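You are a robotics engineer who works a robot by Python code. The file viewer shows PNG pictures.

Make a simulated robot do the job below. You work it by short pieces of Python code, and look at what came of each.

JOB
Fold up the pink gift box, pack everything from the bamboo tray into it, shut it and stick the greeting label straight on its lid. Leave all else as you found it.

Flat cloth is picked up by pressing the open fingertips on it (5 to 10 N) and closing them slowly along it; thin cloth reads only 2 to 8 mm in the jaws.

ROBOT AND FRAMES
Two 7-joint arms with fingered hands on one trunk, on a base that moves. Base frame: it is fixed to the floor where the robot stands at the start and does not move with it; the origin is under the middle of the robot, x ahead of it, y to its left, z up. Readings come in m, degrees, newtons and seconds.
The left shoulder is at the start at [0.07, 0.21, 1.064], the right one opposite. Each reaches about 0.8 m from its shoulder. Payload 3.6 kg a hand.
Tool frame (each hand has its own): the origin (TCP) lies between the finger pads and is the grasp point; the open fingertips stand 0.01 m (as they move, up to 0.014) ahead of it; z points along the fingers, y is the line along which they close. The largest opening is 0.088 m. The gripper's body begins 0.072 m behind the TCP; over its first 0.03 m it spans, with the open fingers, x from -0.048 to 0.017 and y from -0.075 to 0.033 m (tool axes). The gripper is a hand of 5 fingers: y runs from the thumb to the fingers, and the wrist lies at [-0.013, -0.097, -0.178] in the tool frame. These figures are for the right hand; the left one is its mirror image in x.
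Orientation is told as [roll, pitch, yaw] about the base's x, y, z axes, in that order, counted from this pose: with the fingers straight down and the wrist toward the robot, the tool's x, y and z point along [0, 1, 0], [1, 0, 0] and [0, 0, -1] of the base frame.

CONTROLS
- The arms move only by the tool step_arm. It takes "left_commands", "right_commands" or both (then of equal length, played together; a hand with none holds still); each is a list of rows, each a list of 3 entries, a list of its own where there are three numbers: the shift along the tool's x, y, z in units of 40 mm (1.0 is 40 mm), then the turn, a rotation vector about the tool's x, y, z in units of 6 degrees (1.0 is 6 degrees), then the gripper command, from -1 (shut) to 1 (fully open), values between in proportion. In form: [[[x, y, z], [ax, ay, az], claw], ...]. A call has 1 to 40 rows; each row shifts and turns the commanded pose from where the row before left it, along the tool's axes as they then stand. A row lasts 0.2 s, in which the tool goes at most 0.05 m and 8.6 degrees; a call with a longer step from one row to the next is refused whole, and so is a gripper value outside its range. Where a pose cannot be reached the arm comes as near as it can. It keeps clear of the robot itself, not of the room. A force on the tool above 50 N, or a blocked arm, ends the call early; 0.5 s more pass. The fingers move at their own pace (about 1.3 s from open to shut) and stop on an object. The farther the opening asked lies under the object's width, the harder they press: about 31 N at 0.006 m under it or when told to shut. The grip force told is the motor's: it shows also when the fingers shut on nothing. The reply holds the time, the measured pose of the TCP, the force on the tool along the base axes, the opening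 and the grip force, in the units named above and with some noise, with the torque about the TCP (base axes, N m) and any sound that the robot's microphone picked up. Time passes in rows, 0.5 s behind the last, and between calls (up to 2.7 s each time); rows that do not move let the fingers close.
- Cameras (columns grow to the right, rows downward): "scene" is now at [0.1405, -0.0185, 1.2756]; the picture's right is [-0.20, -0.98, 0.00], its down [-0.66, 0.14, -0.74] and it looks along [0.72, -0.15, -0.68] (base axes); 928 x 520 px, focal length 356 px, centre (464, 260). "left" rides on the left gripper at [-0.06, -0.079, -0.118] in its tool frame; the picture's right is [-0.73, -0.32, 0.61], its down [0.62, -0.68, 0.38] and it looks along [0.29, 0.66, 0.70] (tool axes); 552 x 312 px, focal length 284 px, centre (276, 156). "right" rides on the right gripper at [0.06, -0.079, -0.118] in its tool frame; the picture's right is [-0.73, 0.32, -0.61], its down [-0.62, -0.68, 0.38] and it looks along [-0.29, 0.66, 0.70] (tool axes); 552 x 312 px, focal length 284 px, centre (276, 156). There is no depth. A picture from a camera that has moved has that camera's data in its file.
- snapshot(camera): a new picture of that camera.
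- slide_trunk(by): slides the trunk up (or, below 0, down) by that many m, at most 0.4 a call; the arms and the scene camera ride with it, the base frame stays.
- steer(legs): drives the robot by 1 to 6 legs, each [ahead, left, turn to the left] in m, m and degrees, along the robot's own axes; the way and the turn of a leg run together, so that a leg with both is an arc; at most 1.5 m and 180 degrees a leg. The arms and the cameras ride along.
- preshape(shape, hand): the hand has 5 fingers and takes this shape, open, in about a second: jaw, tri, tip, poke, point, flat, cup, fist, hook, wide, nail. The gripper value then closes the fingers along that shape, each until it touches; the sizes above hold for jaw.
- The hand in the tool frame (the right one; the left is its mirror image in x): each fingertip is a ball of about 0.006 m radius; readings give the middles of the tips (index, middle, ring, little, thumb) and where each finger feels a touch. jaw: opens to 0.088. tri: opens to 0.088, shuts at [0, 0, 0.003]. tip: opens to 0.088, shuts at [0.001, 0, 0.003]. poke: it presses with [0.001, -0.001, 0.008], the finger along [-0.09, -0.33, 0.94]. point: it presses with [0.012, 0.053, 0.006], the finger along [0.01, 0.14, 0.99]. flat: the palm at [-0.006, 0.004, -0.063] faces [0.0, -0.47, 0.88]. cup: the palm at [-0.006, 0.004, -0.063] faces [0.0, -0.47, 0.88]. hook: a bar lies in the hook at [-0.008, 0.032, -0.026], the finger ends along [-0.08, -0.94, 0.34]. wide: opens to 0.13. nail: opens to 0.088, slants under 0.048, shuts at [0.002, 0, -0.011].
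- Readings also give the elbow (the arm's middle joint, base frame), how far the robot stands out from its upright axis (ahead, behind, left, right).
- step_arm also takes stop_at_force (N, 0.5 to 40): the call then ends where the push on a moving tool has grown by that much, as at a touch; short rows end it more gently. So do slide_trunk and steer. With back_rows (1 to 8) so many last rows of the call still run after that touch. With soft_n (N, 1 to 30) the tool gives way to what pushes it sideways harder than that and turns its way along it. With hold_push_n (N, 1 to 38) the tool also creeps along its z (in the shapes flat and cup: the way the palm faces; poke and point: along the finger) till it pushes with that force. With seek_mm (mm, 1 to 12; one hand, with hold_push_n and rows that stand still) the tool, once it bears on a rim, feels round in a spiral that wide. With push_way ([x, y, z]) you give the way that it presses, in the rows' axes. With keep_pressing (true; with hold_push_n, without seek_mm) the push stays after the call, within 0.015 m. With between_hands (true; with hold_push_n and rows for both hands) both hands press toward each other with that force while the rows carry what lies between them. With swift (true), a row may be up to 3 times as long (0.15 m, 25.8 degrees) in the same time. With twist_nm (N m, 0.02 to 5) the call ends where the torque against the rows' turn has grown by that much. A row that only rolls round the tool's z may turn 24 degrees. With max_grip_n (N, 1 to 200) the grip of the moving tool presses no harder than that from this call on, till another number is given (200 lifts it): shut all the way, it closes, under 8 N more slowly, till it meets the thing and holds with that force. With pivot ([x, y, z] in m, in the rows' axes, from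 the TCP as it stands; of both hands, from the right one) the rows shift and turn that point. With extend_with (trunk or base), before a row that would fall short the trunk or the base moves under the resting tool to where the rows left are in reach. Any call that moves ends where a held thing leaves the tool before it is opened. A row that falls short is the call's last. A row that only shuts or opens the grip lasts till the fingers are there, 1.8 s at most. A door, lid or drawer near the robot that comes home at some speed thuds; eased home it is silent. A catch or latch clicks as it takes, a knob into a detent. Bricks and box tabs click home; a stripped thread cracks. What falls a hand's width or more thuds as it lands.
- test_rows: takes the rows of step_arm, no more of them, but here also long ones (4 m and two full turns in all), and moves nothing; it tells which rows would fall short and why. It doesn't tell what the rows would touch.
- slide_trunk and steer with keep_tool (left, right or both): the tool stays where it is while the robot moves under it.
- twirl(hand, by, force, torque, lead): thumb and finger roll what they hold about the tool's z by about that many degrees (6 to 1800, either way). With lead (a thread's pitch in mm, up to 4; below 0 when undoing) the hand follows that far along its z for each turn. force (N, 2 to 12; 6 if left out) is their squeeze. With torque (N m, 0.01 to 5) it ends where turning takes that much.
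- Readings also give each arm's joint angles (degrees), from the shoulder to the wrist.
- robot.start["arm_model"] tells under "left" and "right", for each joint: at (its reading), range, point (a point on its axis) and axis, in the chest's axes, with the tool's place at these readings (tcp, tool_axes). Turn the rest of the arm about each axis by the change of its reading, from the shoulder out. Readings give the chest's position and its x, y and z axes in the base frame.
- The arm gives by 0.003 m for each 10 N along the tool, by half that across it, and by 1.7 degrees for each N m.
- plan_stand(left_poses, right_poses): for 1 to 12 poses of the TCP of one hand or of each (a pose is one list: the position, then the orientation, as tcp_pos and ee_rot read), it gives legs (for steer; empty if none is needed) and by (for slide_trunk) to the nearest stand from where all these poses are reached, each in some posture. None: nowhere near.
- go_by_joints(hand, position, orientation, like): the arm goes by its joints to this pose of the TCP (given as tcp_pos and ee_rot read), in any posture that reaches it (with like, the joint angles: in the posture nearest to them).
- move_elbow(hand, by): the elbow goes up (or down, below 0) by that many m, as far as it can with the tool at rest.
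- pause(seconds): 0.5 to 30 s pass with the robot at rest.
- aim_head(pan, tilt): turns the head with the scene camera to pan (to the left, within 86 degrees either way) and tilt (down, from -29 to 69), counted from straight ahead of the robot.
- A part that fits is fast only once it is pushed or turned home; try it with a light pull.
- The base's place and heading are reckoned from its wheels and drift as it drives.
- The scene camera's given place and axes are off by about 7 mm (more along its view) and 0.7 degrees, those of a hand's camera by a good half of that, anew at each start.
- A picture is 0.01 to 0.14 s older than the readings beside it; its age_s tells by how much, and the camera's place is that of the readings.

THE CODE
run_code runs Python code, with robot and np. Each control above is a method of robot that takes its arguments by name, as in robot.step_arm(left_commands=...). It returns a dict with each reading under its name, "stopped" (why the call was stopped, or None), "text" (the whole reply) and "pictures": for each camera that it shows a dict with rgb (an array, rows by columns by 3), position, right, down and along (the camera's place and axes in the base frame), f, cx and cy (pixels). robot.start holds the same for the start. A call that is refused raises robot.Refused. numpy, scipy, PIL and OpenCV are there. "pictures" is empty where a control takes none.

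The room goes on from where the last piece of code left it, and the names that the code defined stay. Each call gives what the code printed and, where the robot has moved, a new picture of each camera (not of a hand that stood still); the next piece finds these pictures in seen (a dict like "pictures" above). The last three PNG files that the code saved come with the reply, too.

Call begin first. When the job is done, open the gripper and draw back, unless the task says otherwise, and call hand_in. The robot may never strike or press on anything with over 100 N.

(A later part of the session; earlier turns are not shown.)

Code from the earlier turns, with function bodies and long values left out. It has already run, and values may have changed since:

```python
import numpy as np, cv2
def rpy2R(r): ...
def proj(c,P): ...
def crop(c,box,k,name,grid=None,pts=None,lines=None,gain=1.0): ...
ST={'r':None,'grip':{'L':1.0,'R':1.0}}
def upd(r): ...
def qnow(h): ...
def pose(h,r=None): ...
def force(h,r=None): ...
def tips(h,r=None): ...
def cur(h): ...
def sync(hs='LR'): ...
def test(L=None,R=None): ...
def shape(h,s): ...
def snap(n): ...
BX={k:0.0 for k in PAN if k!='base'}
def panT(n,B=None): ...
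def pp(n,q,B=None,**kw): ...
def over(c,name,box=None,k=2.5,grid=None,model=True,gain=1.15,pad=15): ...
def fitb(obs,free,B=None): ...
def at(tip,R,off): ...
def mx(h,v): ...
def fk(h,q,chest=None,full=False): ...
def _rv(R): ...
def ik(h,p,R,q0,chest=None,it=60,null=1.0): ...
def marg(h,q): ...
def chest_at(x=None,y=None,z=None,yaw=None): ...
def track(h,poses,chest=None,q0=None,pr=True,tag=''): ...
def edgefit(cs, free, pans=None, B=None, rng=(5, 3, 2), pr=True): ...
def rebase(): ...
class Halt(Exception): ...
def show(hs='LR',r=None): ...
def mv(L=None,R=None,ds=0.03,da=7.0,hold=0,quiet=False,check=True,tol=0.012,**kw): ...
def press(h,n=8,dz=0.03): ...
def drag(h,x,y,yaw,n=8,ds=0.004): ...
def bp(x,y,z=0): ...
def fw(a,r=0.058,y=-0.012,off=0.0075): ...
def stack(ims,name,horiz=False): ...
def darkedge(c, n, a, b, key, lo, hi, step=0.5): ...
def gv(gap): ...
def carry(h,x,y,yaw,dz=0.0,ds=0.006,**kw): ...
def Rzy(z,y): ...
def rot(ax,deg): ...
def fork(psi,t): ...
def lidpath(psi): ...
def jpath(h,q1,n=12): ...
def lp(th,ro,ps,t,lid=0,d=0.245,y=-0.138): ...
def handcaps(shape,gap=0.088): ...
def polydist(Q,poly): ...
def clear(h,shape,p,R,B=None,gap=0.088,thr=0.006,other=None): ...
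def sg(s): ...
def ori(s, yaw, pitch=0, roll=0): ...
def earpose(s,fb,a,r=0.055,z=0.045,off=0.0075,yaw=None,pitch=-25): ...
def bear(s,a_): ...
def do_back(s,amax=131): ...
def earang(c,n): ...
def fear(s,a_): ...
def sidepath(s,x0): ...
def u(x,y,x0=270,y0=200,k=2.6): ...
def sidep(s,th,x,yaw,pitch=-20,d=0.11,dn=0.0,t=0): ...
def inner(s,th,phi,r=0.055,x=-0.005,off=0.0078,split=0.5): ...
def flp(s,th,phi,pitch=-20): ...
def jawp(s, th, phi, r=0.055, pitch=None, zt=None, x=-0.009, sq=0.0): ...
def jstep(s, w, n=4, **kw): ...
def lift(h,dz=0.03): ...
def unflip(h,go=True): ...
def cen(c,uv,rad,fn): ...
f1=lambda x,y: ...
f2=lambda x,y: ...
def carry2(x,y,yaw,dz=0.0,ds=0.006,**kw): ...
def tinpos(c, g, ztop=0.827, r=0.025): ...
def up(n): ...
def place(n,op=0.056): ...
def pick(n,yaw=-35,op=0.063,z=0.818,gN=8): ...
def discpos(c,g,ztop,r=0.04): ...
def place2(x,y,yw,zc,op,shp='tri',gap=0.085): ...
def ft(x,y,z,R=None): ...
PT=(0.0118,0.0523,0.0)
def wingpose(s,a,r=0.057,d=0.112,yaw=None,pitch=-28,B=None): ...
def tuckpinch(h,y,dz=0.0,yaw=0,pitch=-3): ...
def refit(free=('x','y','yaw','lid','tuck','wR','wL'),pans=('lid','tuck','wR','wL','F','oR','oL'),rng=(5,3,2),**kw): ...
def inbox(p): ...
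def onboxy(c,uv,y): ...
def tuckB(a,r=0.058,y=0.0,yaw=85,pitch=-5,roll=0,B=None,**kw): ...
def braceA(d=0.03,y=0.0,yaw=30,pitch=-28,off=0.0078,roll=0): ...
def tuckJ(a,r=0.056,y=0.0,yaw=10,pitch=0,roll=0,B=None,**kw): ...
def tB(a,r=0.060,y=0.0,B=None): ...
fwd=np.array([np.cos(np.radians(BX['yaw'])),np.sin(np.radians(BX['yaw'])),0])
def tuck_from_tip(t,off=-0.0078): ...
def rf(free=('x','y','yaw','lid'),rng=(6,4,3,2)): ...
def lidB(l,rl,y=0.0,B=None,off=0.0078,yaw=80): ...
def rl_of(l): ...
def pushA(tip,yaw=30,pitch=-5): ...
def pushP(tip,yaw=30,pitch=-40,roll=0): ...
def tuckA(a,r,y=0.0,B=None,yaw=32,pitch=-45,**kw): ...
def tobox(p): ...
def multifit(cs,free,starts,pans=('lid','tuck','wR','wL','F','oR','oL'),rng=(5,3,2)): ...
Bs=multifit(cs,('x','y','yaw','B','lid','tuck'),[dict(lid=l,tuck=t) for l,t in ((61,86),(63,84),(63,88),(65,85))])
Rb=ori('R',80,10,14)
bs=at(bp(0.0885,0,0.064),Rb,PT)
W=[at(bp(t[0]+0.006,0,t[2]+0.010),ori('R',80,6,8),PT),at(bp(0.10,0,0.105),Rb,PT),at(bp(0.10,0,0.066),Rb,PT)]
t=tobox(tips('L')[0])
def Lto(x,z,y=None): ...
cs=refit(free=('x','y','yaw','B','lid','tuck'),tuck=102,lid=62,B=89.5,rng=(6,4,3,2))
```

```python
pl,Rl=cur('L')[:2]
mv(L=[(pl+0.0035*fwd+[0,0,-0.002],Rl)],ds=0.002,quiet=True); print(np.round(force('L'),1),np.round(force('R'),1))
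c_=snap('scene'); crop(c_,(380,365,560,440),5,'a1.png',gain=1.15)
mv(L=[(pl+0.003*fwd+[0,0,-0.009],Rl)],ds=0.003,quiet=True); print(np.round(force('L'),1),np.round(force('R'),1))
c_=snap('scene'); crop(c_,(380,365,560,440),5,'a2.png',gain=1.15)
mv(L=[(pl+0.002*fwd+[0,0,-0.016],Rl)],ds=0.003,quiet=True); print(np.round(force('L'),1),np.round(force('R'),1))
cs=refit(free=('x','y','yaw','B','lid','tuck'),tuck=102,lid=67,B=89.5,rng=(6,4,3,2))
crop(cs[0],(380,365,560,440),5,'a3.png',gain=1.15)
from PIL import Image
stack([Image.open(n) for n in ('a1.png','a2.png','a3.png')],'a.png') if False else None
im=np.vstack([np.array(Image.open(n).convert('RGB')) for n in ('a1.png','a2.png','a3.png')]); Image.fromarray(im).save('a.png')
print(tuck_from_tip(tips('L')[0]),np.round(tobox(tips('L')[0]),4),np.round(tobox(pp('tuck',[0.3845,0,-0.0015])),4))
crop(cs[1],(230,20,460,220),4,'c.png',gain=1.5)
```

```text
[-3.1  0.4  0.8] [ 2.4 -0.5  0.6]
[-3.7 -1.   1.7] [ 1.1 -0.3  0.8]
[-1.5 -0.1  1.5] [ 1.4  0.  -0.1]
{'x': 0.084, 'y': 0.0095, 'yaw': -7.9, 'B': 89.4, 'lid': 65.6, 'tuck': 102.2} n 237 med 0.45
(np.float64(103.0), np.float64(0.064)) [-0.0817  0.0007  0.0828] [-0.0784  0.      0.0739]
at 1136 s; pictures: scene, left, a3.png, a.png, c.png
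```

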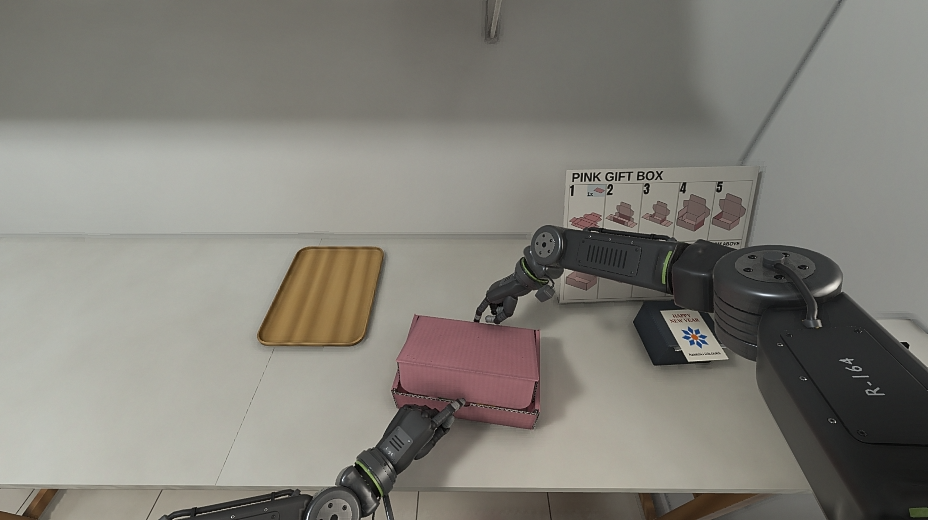

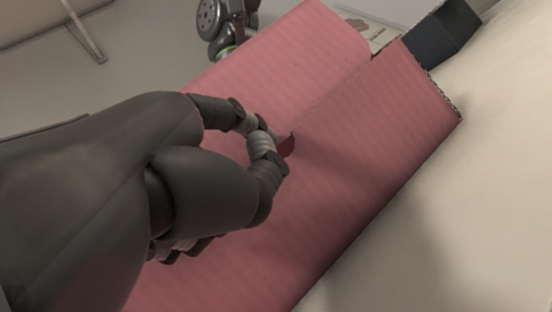

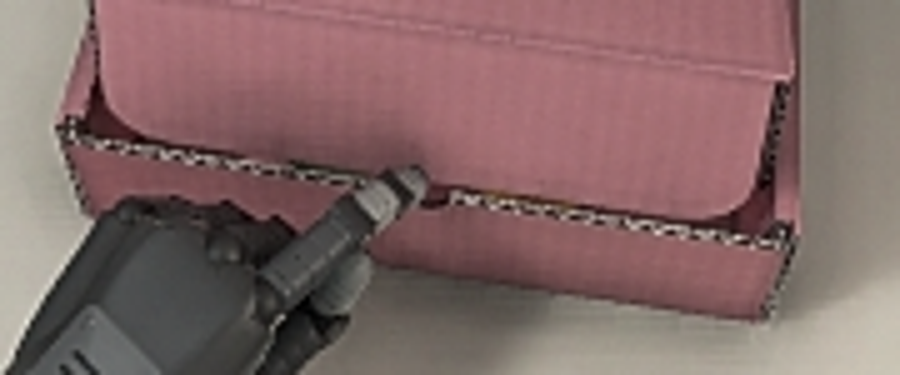

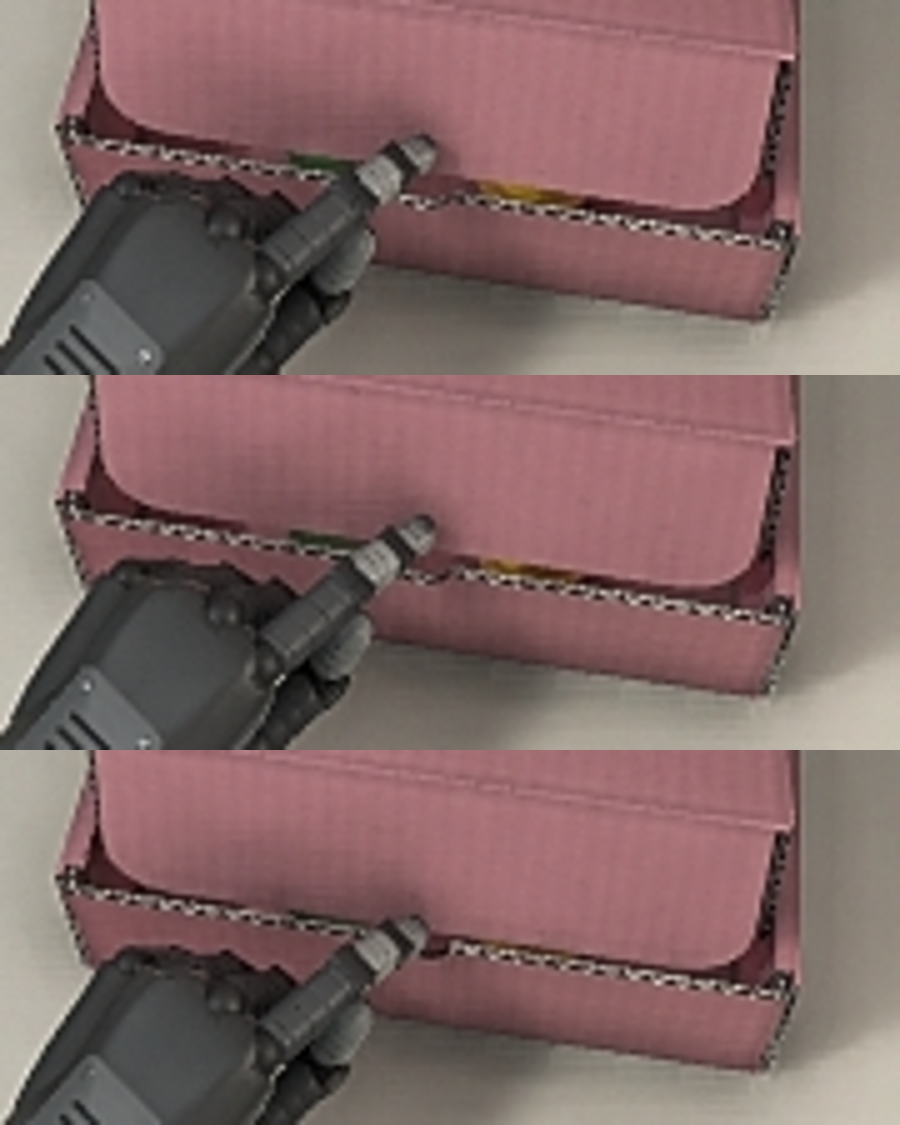

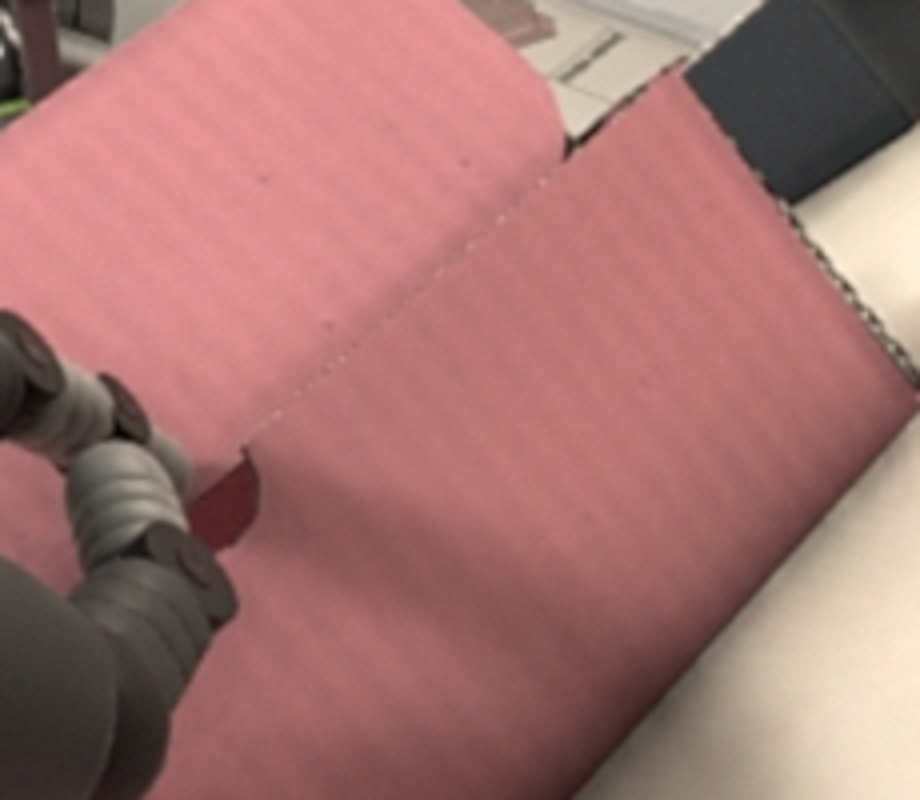

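```python
H=tobox(pp('lid',[0.157,0,0])); t=tobox(tips('R')[0]); print('hinge',np.round(H,4),'tip',np.round(t,4), np.round(tobox(cur('R')[0]+cur('R')[1]@np.array(PT)),4))
Bf=dict(BX)
W=[at(bp(H[0]+0.0068,0,H[2]-0.004),Rb,PT)]
for ang in (20,45,65):
    W.append(at(bp(H[0]+0.0062*np.cos(np.radians(ang)),0,H[2]+0.0062*np.sin(np.radians(ang))),Rb,PT))
for rl,l in ((0.012,66),(0.024,67),(0.036,69),(0.048,71)):
    W.append(at(pp('lid',[0.157+rl,0,-0.0058],lid=l,B=Bf),ori('R',80,9,12),PT))
print([clear('R','point',*w,B=dict(BX,lid=68),thr=0.004) for w in W[-3:]])
mv(R=W,ds=0.006,quiet=True)
print(np.round(force('L'),1),np.round(force('R'),1))
cs=refit(free=('x','y','yaw','B','lid','tuck'),tuck=100,lid=70,rng=(8,5,3,2))
crop(cs[0],(380,305,560,440),5,'a.png',gain=1.15)
crop(cs[1],(230,20,460,220),4,'c.png',gain=1.5)
```

```text
hinge [0.0799 0.     0.078 ] tip [ 0.0868 -0.0035  0.0627] [ 0.0869 -0.0012  0.064 ]
['index/lid:0', 'index/lid:-1', 'index/lid:-3']
  err R [ 1.6 -2.   1.6] mm 0.3 deg
[-2.6  0.4 -0.2] [4.6 1.3 4.6]
{'x': 0.0809, 'y': 0.0102, 'yaw': -7.6, 'B': 88.3, 'lid': 70.7, 'tuck': 102.2} n 215 med 0.43
at 1140 s; pictures: scene, right, a.png, c.png
```

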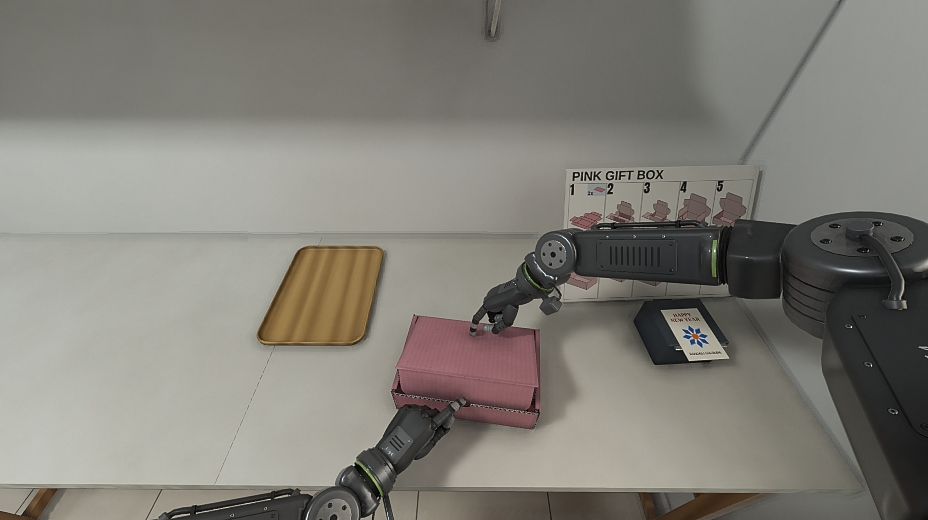

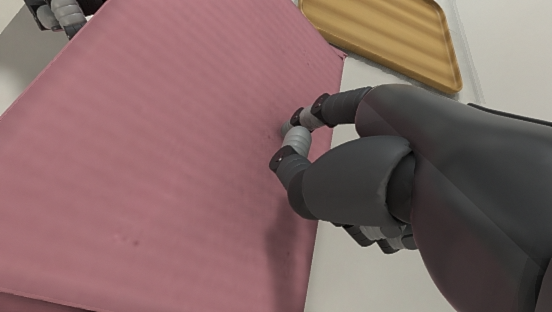

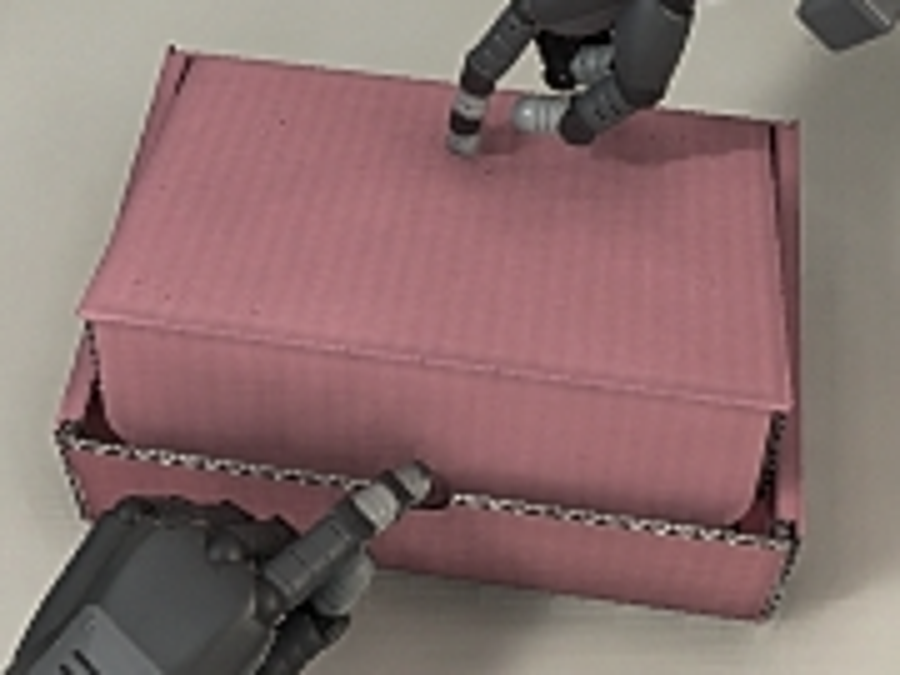

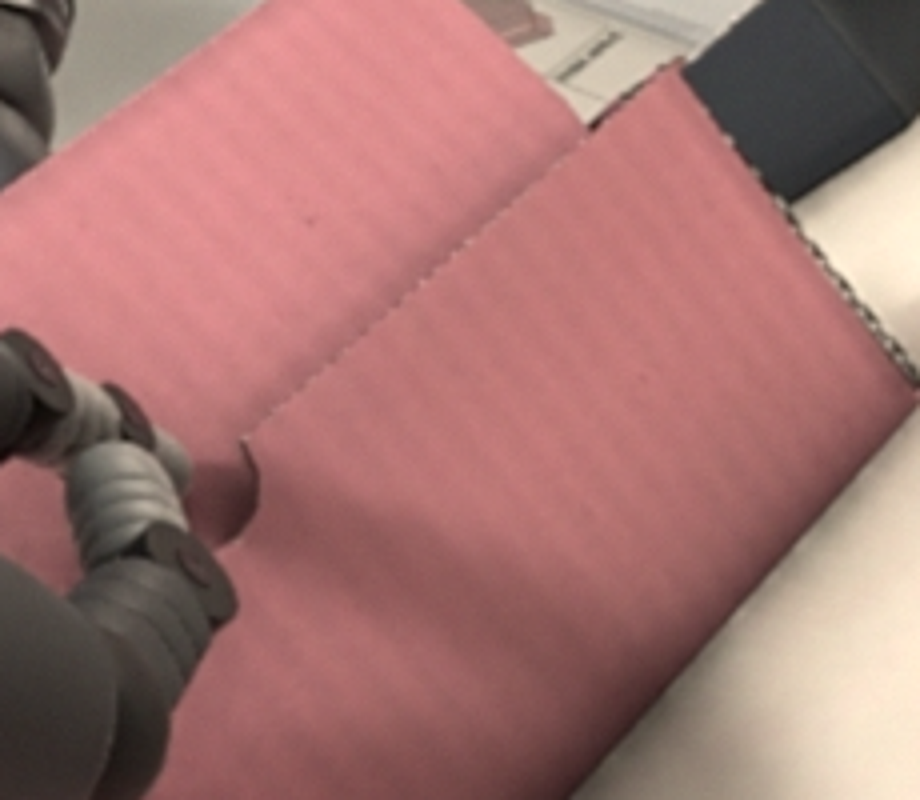

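```python
pl,Rl=cur('L')[:2]
BX.update(x=0.0825,B=89,lid=70)
Bf=dict(BX)
mv(L=[(pl-0.012*fwd+[0,0,0.004],Rl),(pl-0.05*fwd+[0,0,0.02],Rl)],ds=0.006,quiet=True)
for l0,l1 in ((71,78),(78,85),(85,91)):
    W=[at(pp('lid',[0.157+np.interp(l,[71,91],[0.048,0.06]),0,-0.0052],lid=l,B=Bf),ori('R',80,9,12),PT) for l in np.linspace(l0,l1,4)[1:]]
    mv(R=W,ds=0.003,quiet=True)
    print(l1,np.round(force('R'),1),[k+':'+str(v) for k,v in ST['r'].items() if 'sound' in k or 'hear' in k])
    if np.linalg.norm(force('R'))>15: break
cs=refit(free=('x','y','yaw','B','lid'),tuck=90,lid=88,rng=(8,5,3,2),pans=('lid','F','oR','oL'))
crop(cs[0],(380,305,560,440),5,'a.png',gain=1.15)
crop(cs[1],(150,0,500,260),3,'c.png',gain=1.5)
```

```text
err R [-0.1 -2.6  2. ] mm 0.2 deg
78 [ 2.7 -1.4  3.7] []
85 [ 3.  -0.5  4.2] []
  err R [-0.1 -2.7  1.5] mm 0.1 deg
91 [1.9 0.6 3.3] []
{'x': 0.0822, 'y': 0.0084, 'yaw': -7.6, 'B': 89.6, 'lid': 87.2} n 193 med 0.39
at 1146 s; pictures: scene, right, left, a.png, c.png
```

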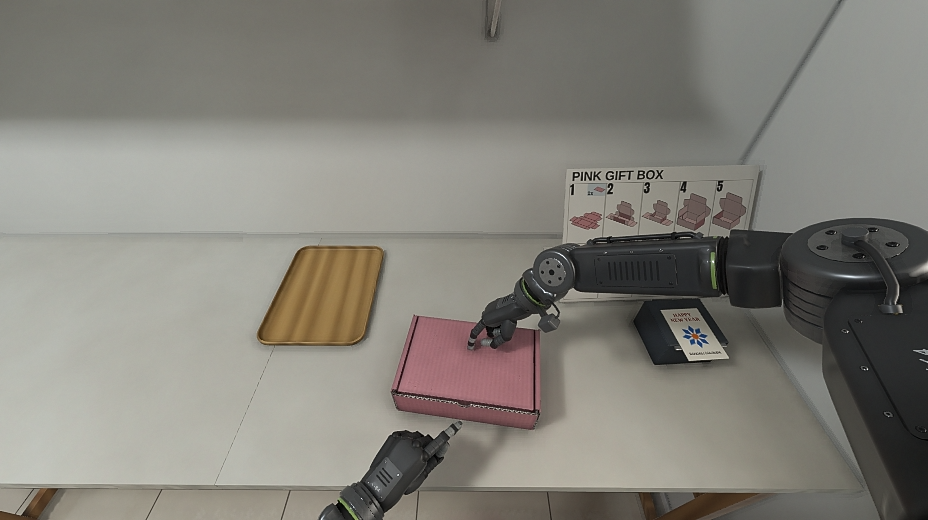

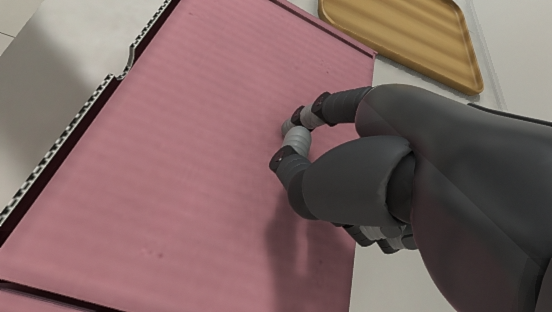

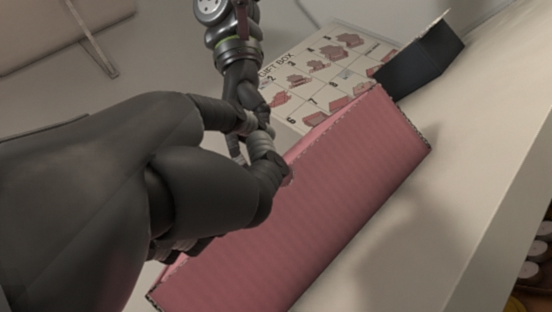

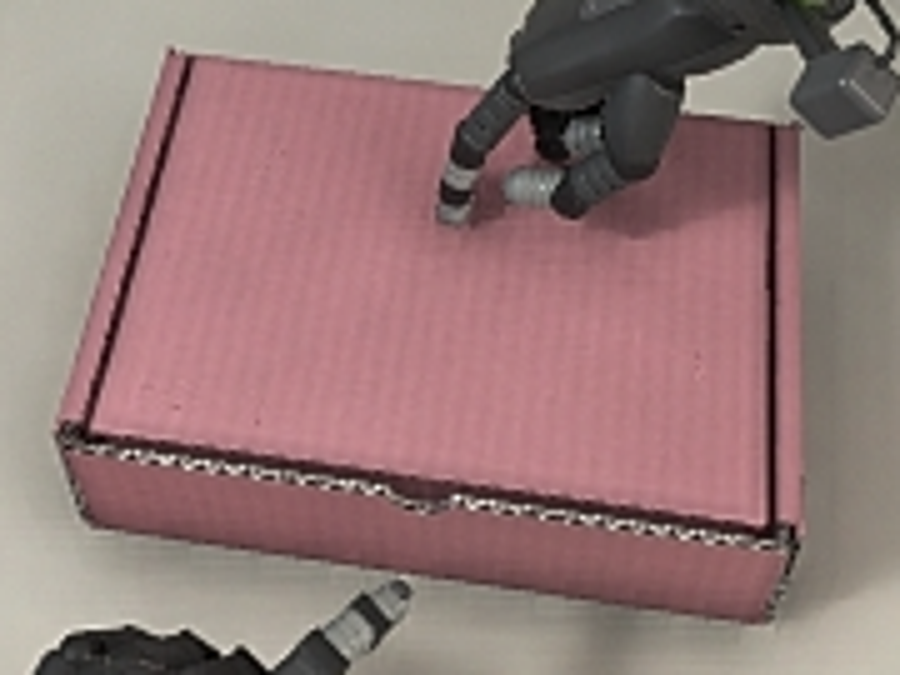

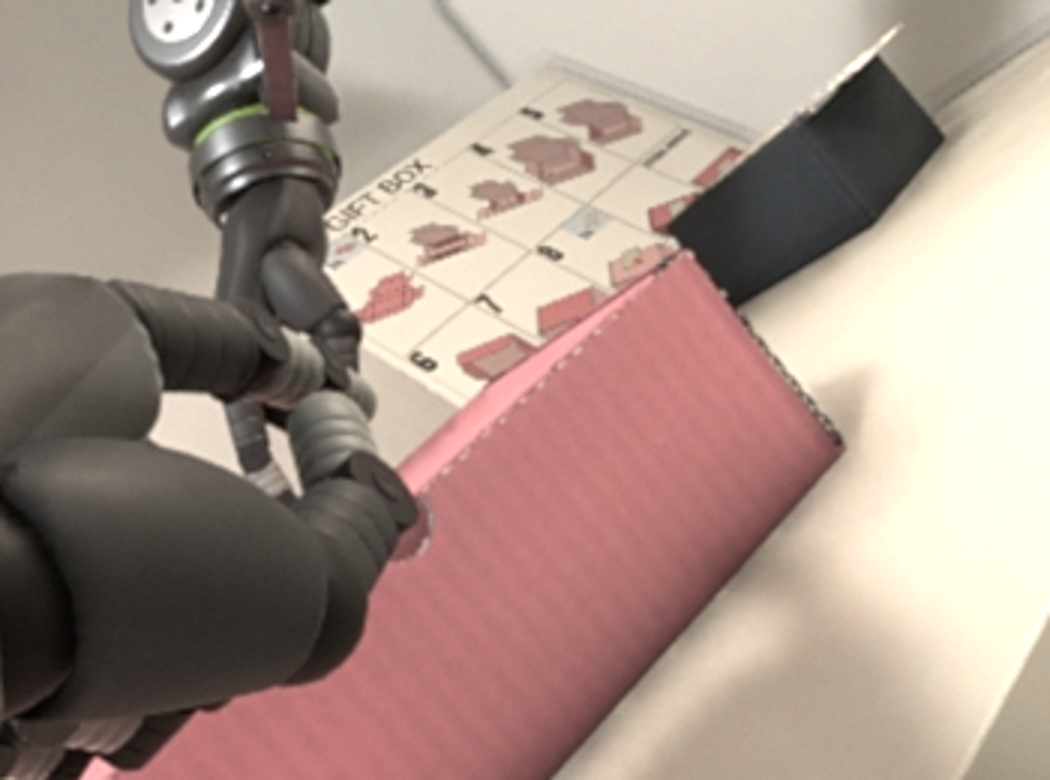

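```python
p,R=cur('R')[:2]
for k in range(1,7):
    mv(R=[(p+[0,0,-0.0015*k],R)],ds=0.002,quiet=True,hold=2)
    f=force('R'); print(k,np.round(f,1),np.round(tobox(tips('R')[0]),4),[l for l in ST['r']['text'].split('\n') if 'sound' in l or 'click' in l])
    if f[2]>9: break
cs=refit(free=('x','y','yaw','B','lid'),tuck=90,lid=91,rng=(5,3,2),pans=('lid','F','oR','oL'))
crop(cs[0],(380,305,560,440),5,'a.png',gain=1.15)
crop(cs[1],(150,0,500,260),3,'c.png',gain=1.5)
```

```text
1 [1.8 0.5 3.8] [0.0209 0.0012 0.083 ] []
2 [ 0.3 -1.8  6.4] [0.0212 0.0009 0.0828] []
  err R [ 0.2 -1.4  4. ] mm 0.7 deg
3 [-0.1 -2.  10.3] [0.0209 0.0006 0.0831] []
{'x': 0.0823, 'y': 0.0085, 'yaw': -7.7, 'B': 90.2, 'lid': 88.4} n 210 med 0.33
at 1149 s; pictures: scene, right, a.png, c.png
```

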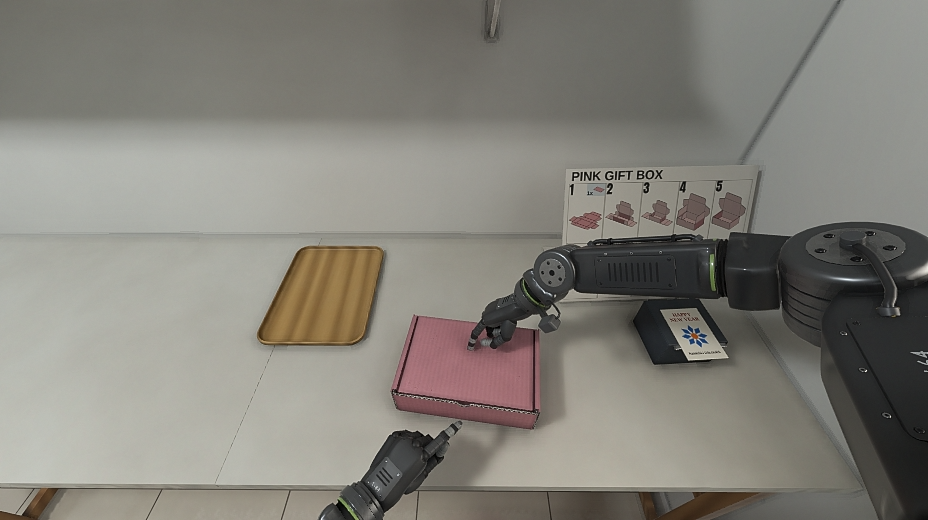

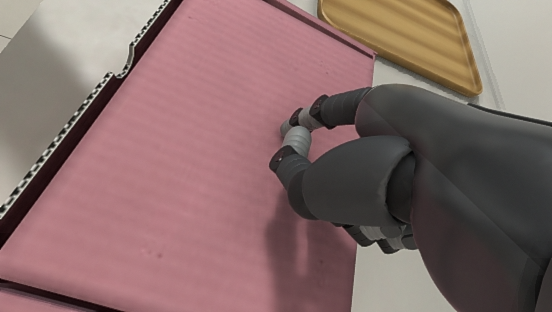

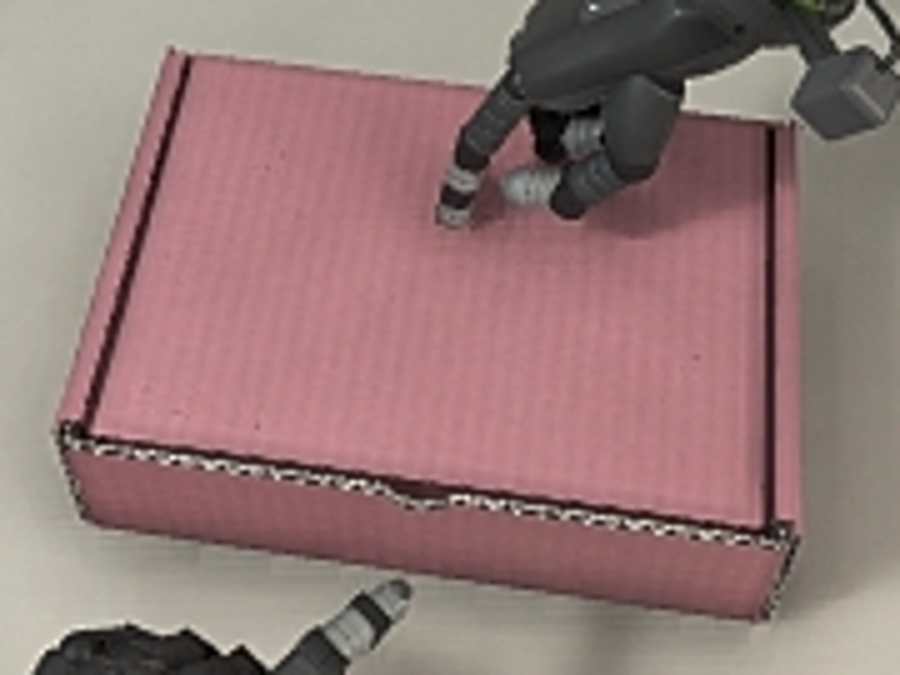

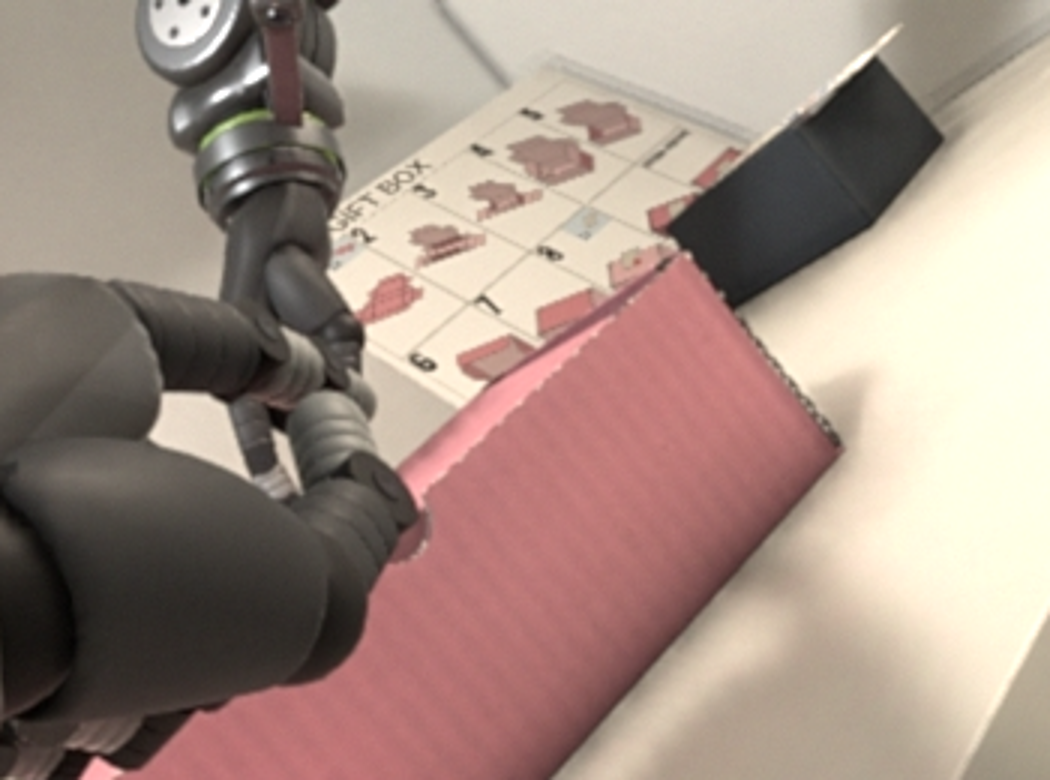

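```python
upd(robot.pause(seconds=10))
p,R=cur('R')[:2]
for k,dz in enumerate((0.002,0.004,0.006,0.008,0.011)):
    try: mv(R=[(p+[0,0,dz],R)],ds=0.001,quiet=True,hold=3)
    except Halt as e: print('halt',ST['r']['stopped'])
    print(dz,np.round(force('R'),1),np.round(tobox(tips('R')[0]),4),ST['r'].get('right_touch'))
cs=refit(free=('x','y','yaw','B','lid'),tuck=90,lid=88,rng=(5,3,2),pans=('lid','F','oR','oL'))
crop(cs[0],(380,305,560,440),5,'a.png',gain=1.15)
crop(cs[1],(150,0,500,260),3,'c.png',gain=1.5)
```

```text
0.002 [0.2 0.2 6.2] [0.0203 0.0019 0.0827] [[0.0081, 0.058, 0.0043], None, None, None, None]
0.004 [ 0.3 -0.5  3.5] [0.0206 0.0005 0.0832] [[0.0081, 0.0567, 0.0049], None, None, None, None]
0.006 [-0.6 -1.1 -0.1] [ 0.0212 -0.0007  0.0835] None
  err R [-0.7 -2.9  0.2] mm 0.4 deg
0.008 [0.5 0.2 0. ] [ 0.0207 -0.0013  0.0865] None
  err R [ 0.5 -3.5  1. ] mm 0.4 deg
0.011 [-0.1 -0.3  0.5] [ 0.0219 -0.0017  0.0903] None
{'x': 0.0819, 'y': 0.0084, 'yaw': -7.7, 'B': 90.8, 'lid': 87.6} n 213 med 0.37
at 1165 s; pictures: scene, right, a.png, c.png
```

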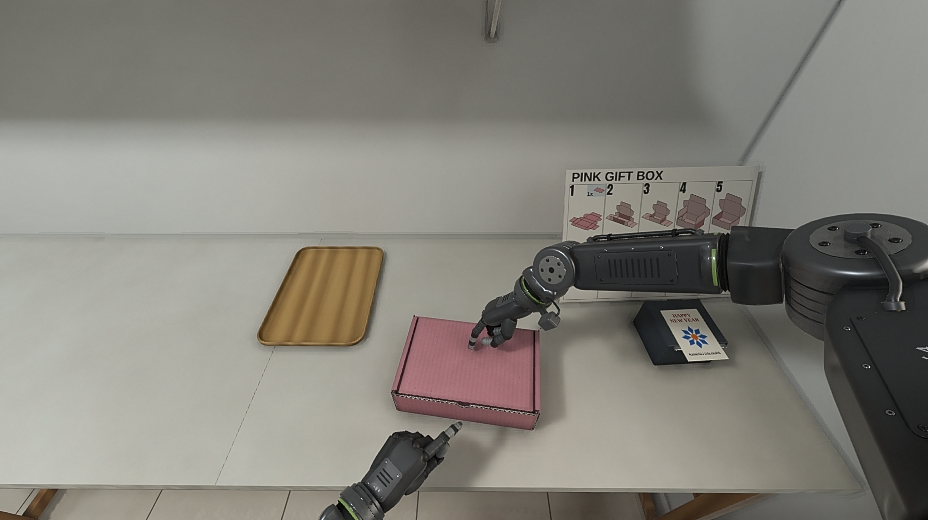

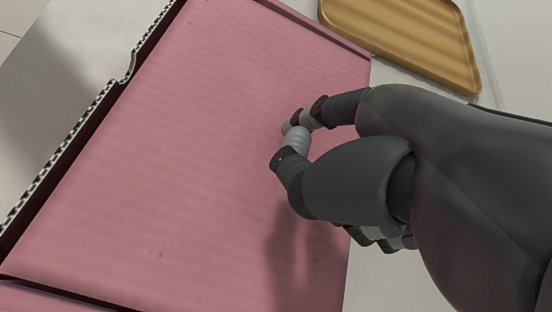

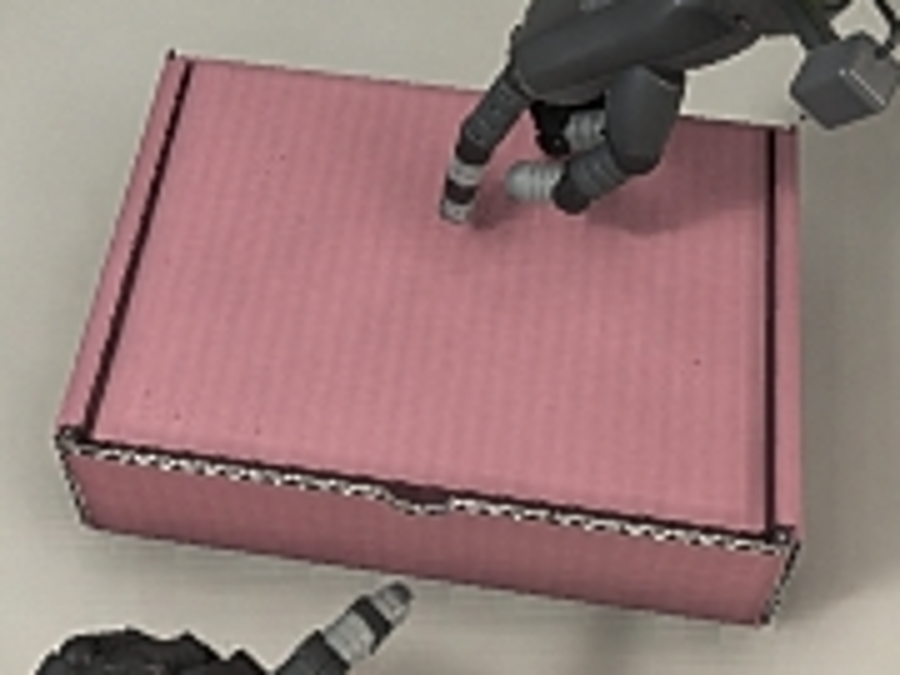

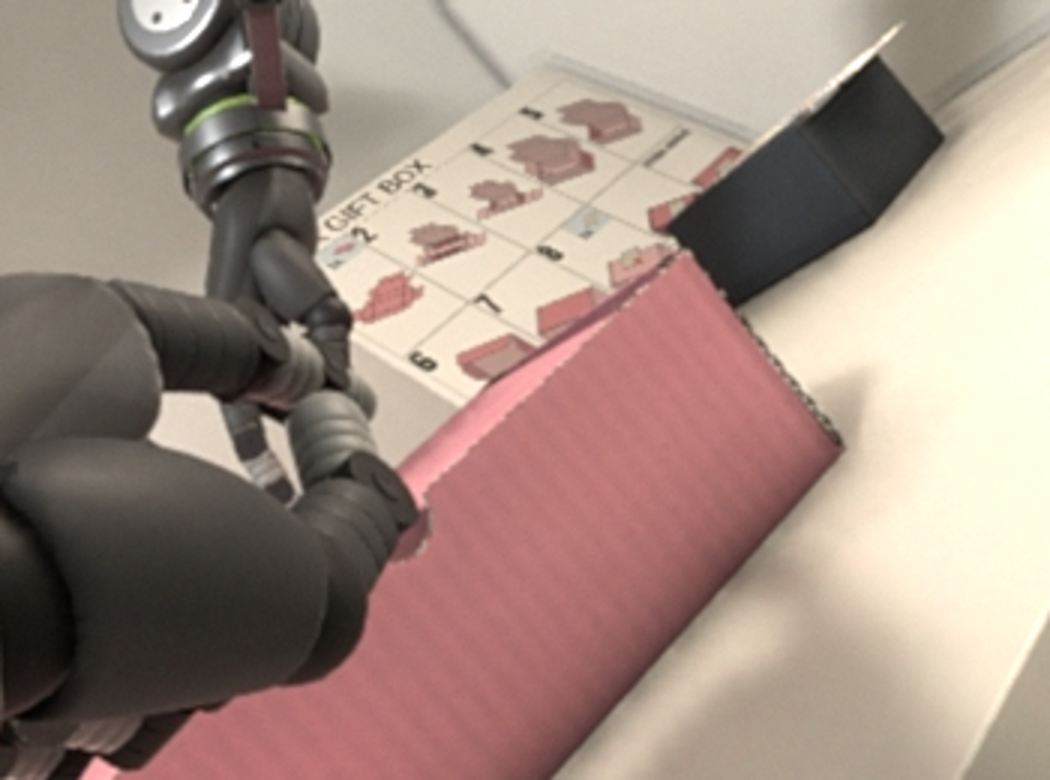

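```python
sync()
p,R=pose('R')
mv(R=[(p+[0,0,0.03],R),(np.array([0.02,-0.18,1.0]),rpy2R([0,-10,45]))],ds=0.02)
upd(robot.aim_head(pan=-35,tilt=45))
c=snap('scene'); cl=snap('left')
crop(c,(0,0,928,520),1.0,'a.png')
print(proj(c,np.array([0.2,-0.45,0.87])))
```

```text
R p [ 0.0179 -0.1795  0.998 ] rpy [ 0.1 -9.6 44.8] F [ 0.2 -0.5  0.7] gap 0.0001 gf 0.0 q [  98   80 -120  136   55  -29   26] elb [-0.23 -0.5   1.25]
[498.5001 254.0718]
at 1169 s; pictures: scene, right, a.png
```

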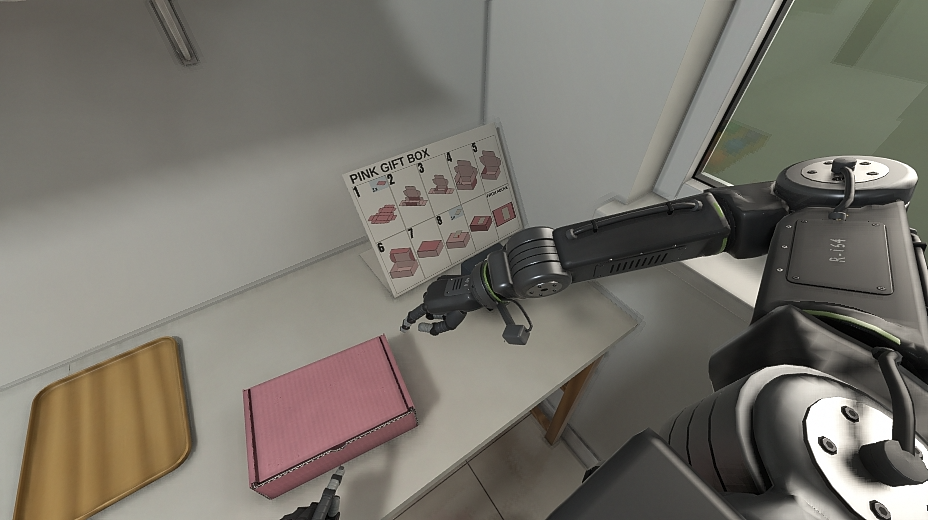

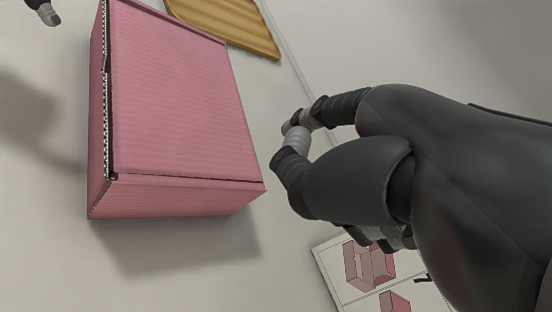

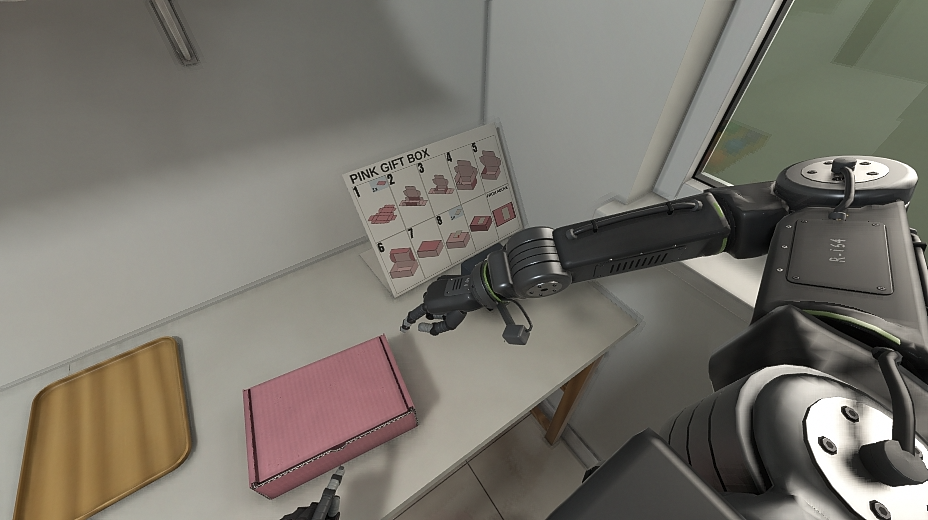

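```python
def camfor(h,p,R):
    s=1 if h=='R' else -1
    return dict(position=p+R@np.array([0.06*s,-0.079,-0.118]),right=R@np.array([-0.73,0.32*s,-0.61*s]),down=R@np.array([-0.62*s,-0.68,0.38]),along=R@np.array([-0.29*s,0.66,0.70]),f=284,cx=276,cy=156)
P=np.array([[0.11,-0.42,0.87],[0.11,-0.49,0.87],[0.23,-0.42,0.87],[0.23,-0.49,0.87]])
for p,rpy in (((0.10,-0.46,0.98),(0,-30,-20)),((0.10,-0.46,1.0),(0,-35,-25)),((0.08,-0.45,0.97),(0,-40,-25)),((0.12,-0.47,0.98),(0,-30,-30)),((0.08,-0.42,0.98),(0,-40,-35))):
    p=np.array(p); R=rpy2R(rpy); cf=camfor('R',p,R)
    print(p,rpy,np.round([proj(cf,q) for q in P]).tolist(),np.round(cf['position'],3))
    track('R',[(p,R)],chest_at(),q0=qnow('R'))
```

```text
[ 0.1  -0.46  0.98] (0, -30, -20) [[91.0, 289.0], [193.0, 306.0], [121.0, 165.0], [187.0, 193.0]] [ 0.001 -0.36   1.043]
 R score 27 ['27/j3'] q0 [  87   92 -120  116  -12  -44  109] elb [-0.3  -0.51  1.23] [-0.3  -0.51  1.23]
[ 0.1  -0.46  1.  ] (0, -35, -25) [[60.0, 330.0], [169.0, 331.0], [83.0, 189.0], [156.0, 212.0]] [ 0.005 -0.35   1.051]
 R score 24 ['24/j4'] q0 [  87   92 -120  120  -15  -53  112] elb [-0.3  -0.51  1.23] [-0.3  -0.51  1.23]
[ 0.08 -0.45  0.97] (0, -40, -25) [[102.0, 280.0], [196.0, 295.0], [104.0, 168.0], [170.0, 196.0]] [-0.018 -0.338  1.01 ]
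 R score 19 ['19/j6'] q0 [  75   89 -119  120  -30  -62  125] elb [-0.29 -0.51  1.23] [-0.29 -0.51  1.23]
[ 0.12 -0.47  0.98] (0, -30, -30) [[62.0, 341.0], [183.0, 328.0], [78.0, 173.0], [161.0, 195.0]] [ 0.04  -0.354  1.043]
 R score 26 ['26/j6'] q0 [  87   85 -119  113   -5  -55  110] elb [-0.26 -0.5   1.23] [-0.26 -0.5   1.23]
[ 0.08 -0.42  0.98] (0, -40, -35) [[131.0, 297.0], [208.0, 294.0], [102.0, 179.0], [165.0, 197.0]] [ 0.003 -0.293  1.02 ]
 R score 1 ['1/j6'] q0 [ 47  82 -87 125 -20 -80 116] elb [-0.26 -0.5   1.2 ] [-0.26 -0.5   1.2 ]
at 1169 s; pictures: none, as the robot has not moved
```

```python
sync()
shape('R','jaw'); sync()
W=[(np.array([0.04,-0.32,1.0]),rpy2R([0,-20,15]),0.0),(np.array([0.07,-0.46,0.97]),rpy2R([0,-32,-15]),0.0)]
print(test(R=W)['text'][:60])
mv(R=W,ds=0.025)
print(ST['r']['stands out'])
cr1=snap('right'); c1=snap('scene'); cl1=snap('left')
crop(cr1,(0,60,300,312),3.5,'a.png',gain=1.1)
crop(cl1,(380,0,480,80),8,'b.png',gain=1.4)
```

```text
every row is in reach
right fingertips at the last pose, as now bent (base frame): [[0.844, -0.337, 0.995], [0.842, -0.352, 0.991], [0.84, -0.365, 0.992], [0.83, -0.377, 1.001], [0.763, -0.343, 0.943]]
every row is in reach
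right fingertips at the last pose, as 
R p [ 0.0729 -0.4605  0.9708] rpy [  0.3 -32.4 -15. ] F [-0.2 -0.7 -0.5] gap 0.0438 gf 0.1 q [ 107  101 -141  118  -24  -36  109] elb [-0.35 -0.5   1.21]
  err R [ 2.9 -0.5  0.8] mm 0.5 deg
[0.491, 0.267, 0.507, 0.582]
at 1174 s; pictures: scene, right, a.png, b.png
```

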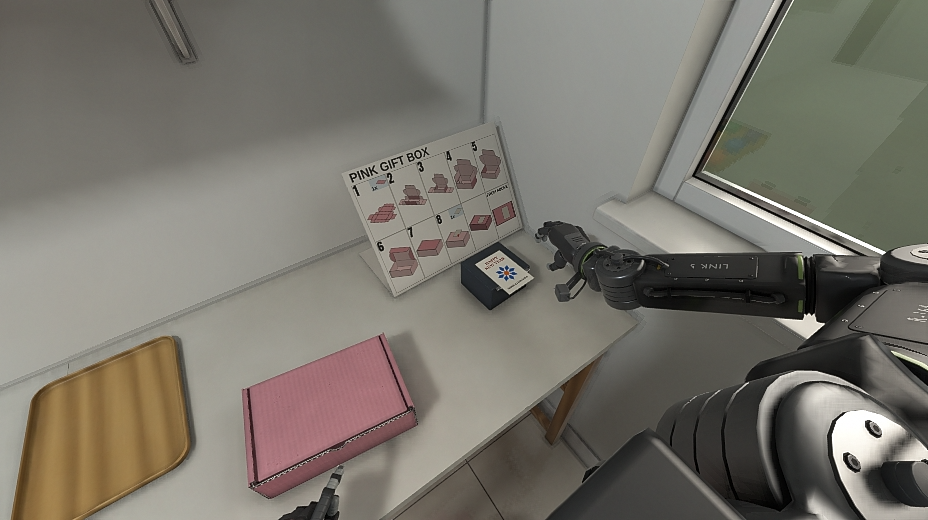

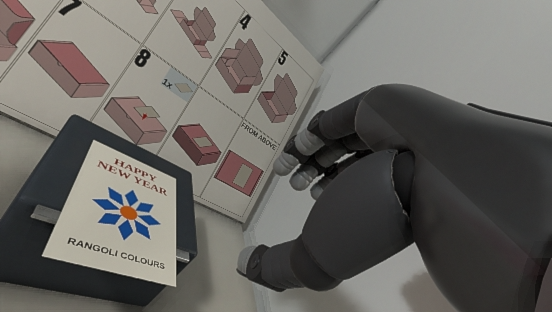

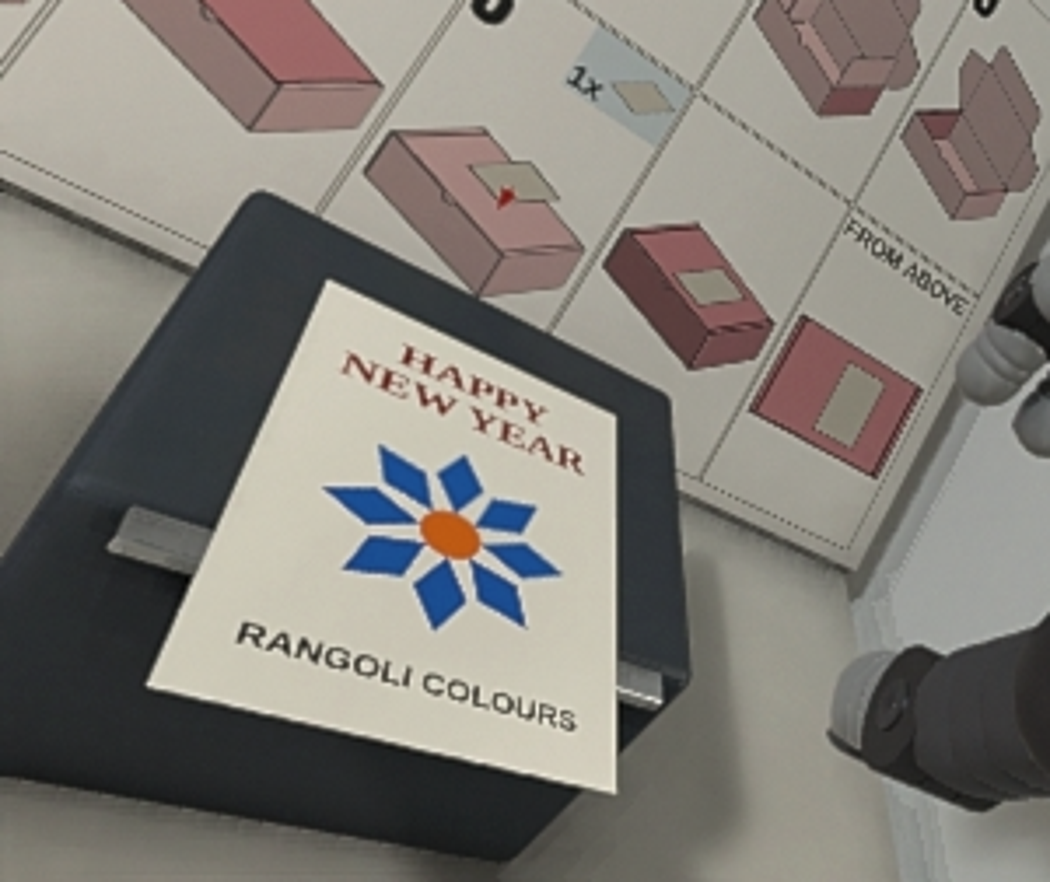

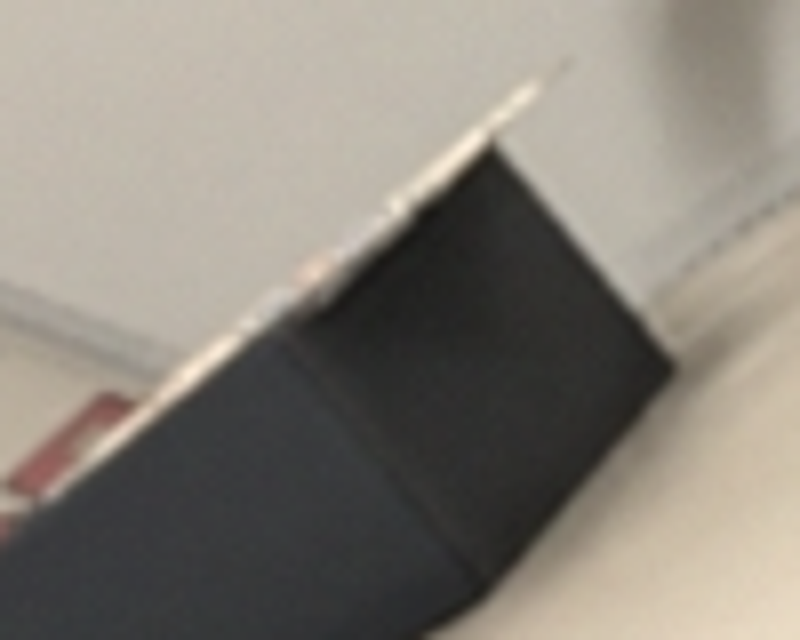

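```python
crop(c1,(450,230,550,320),9,'a.png',gain=1.2)
```

```text
at 1174 s; pictures: a.png
```

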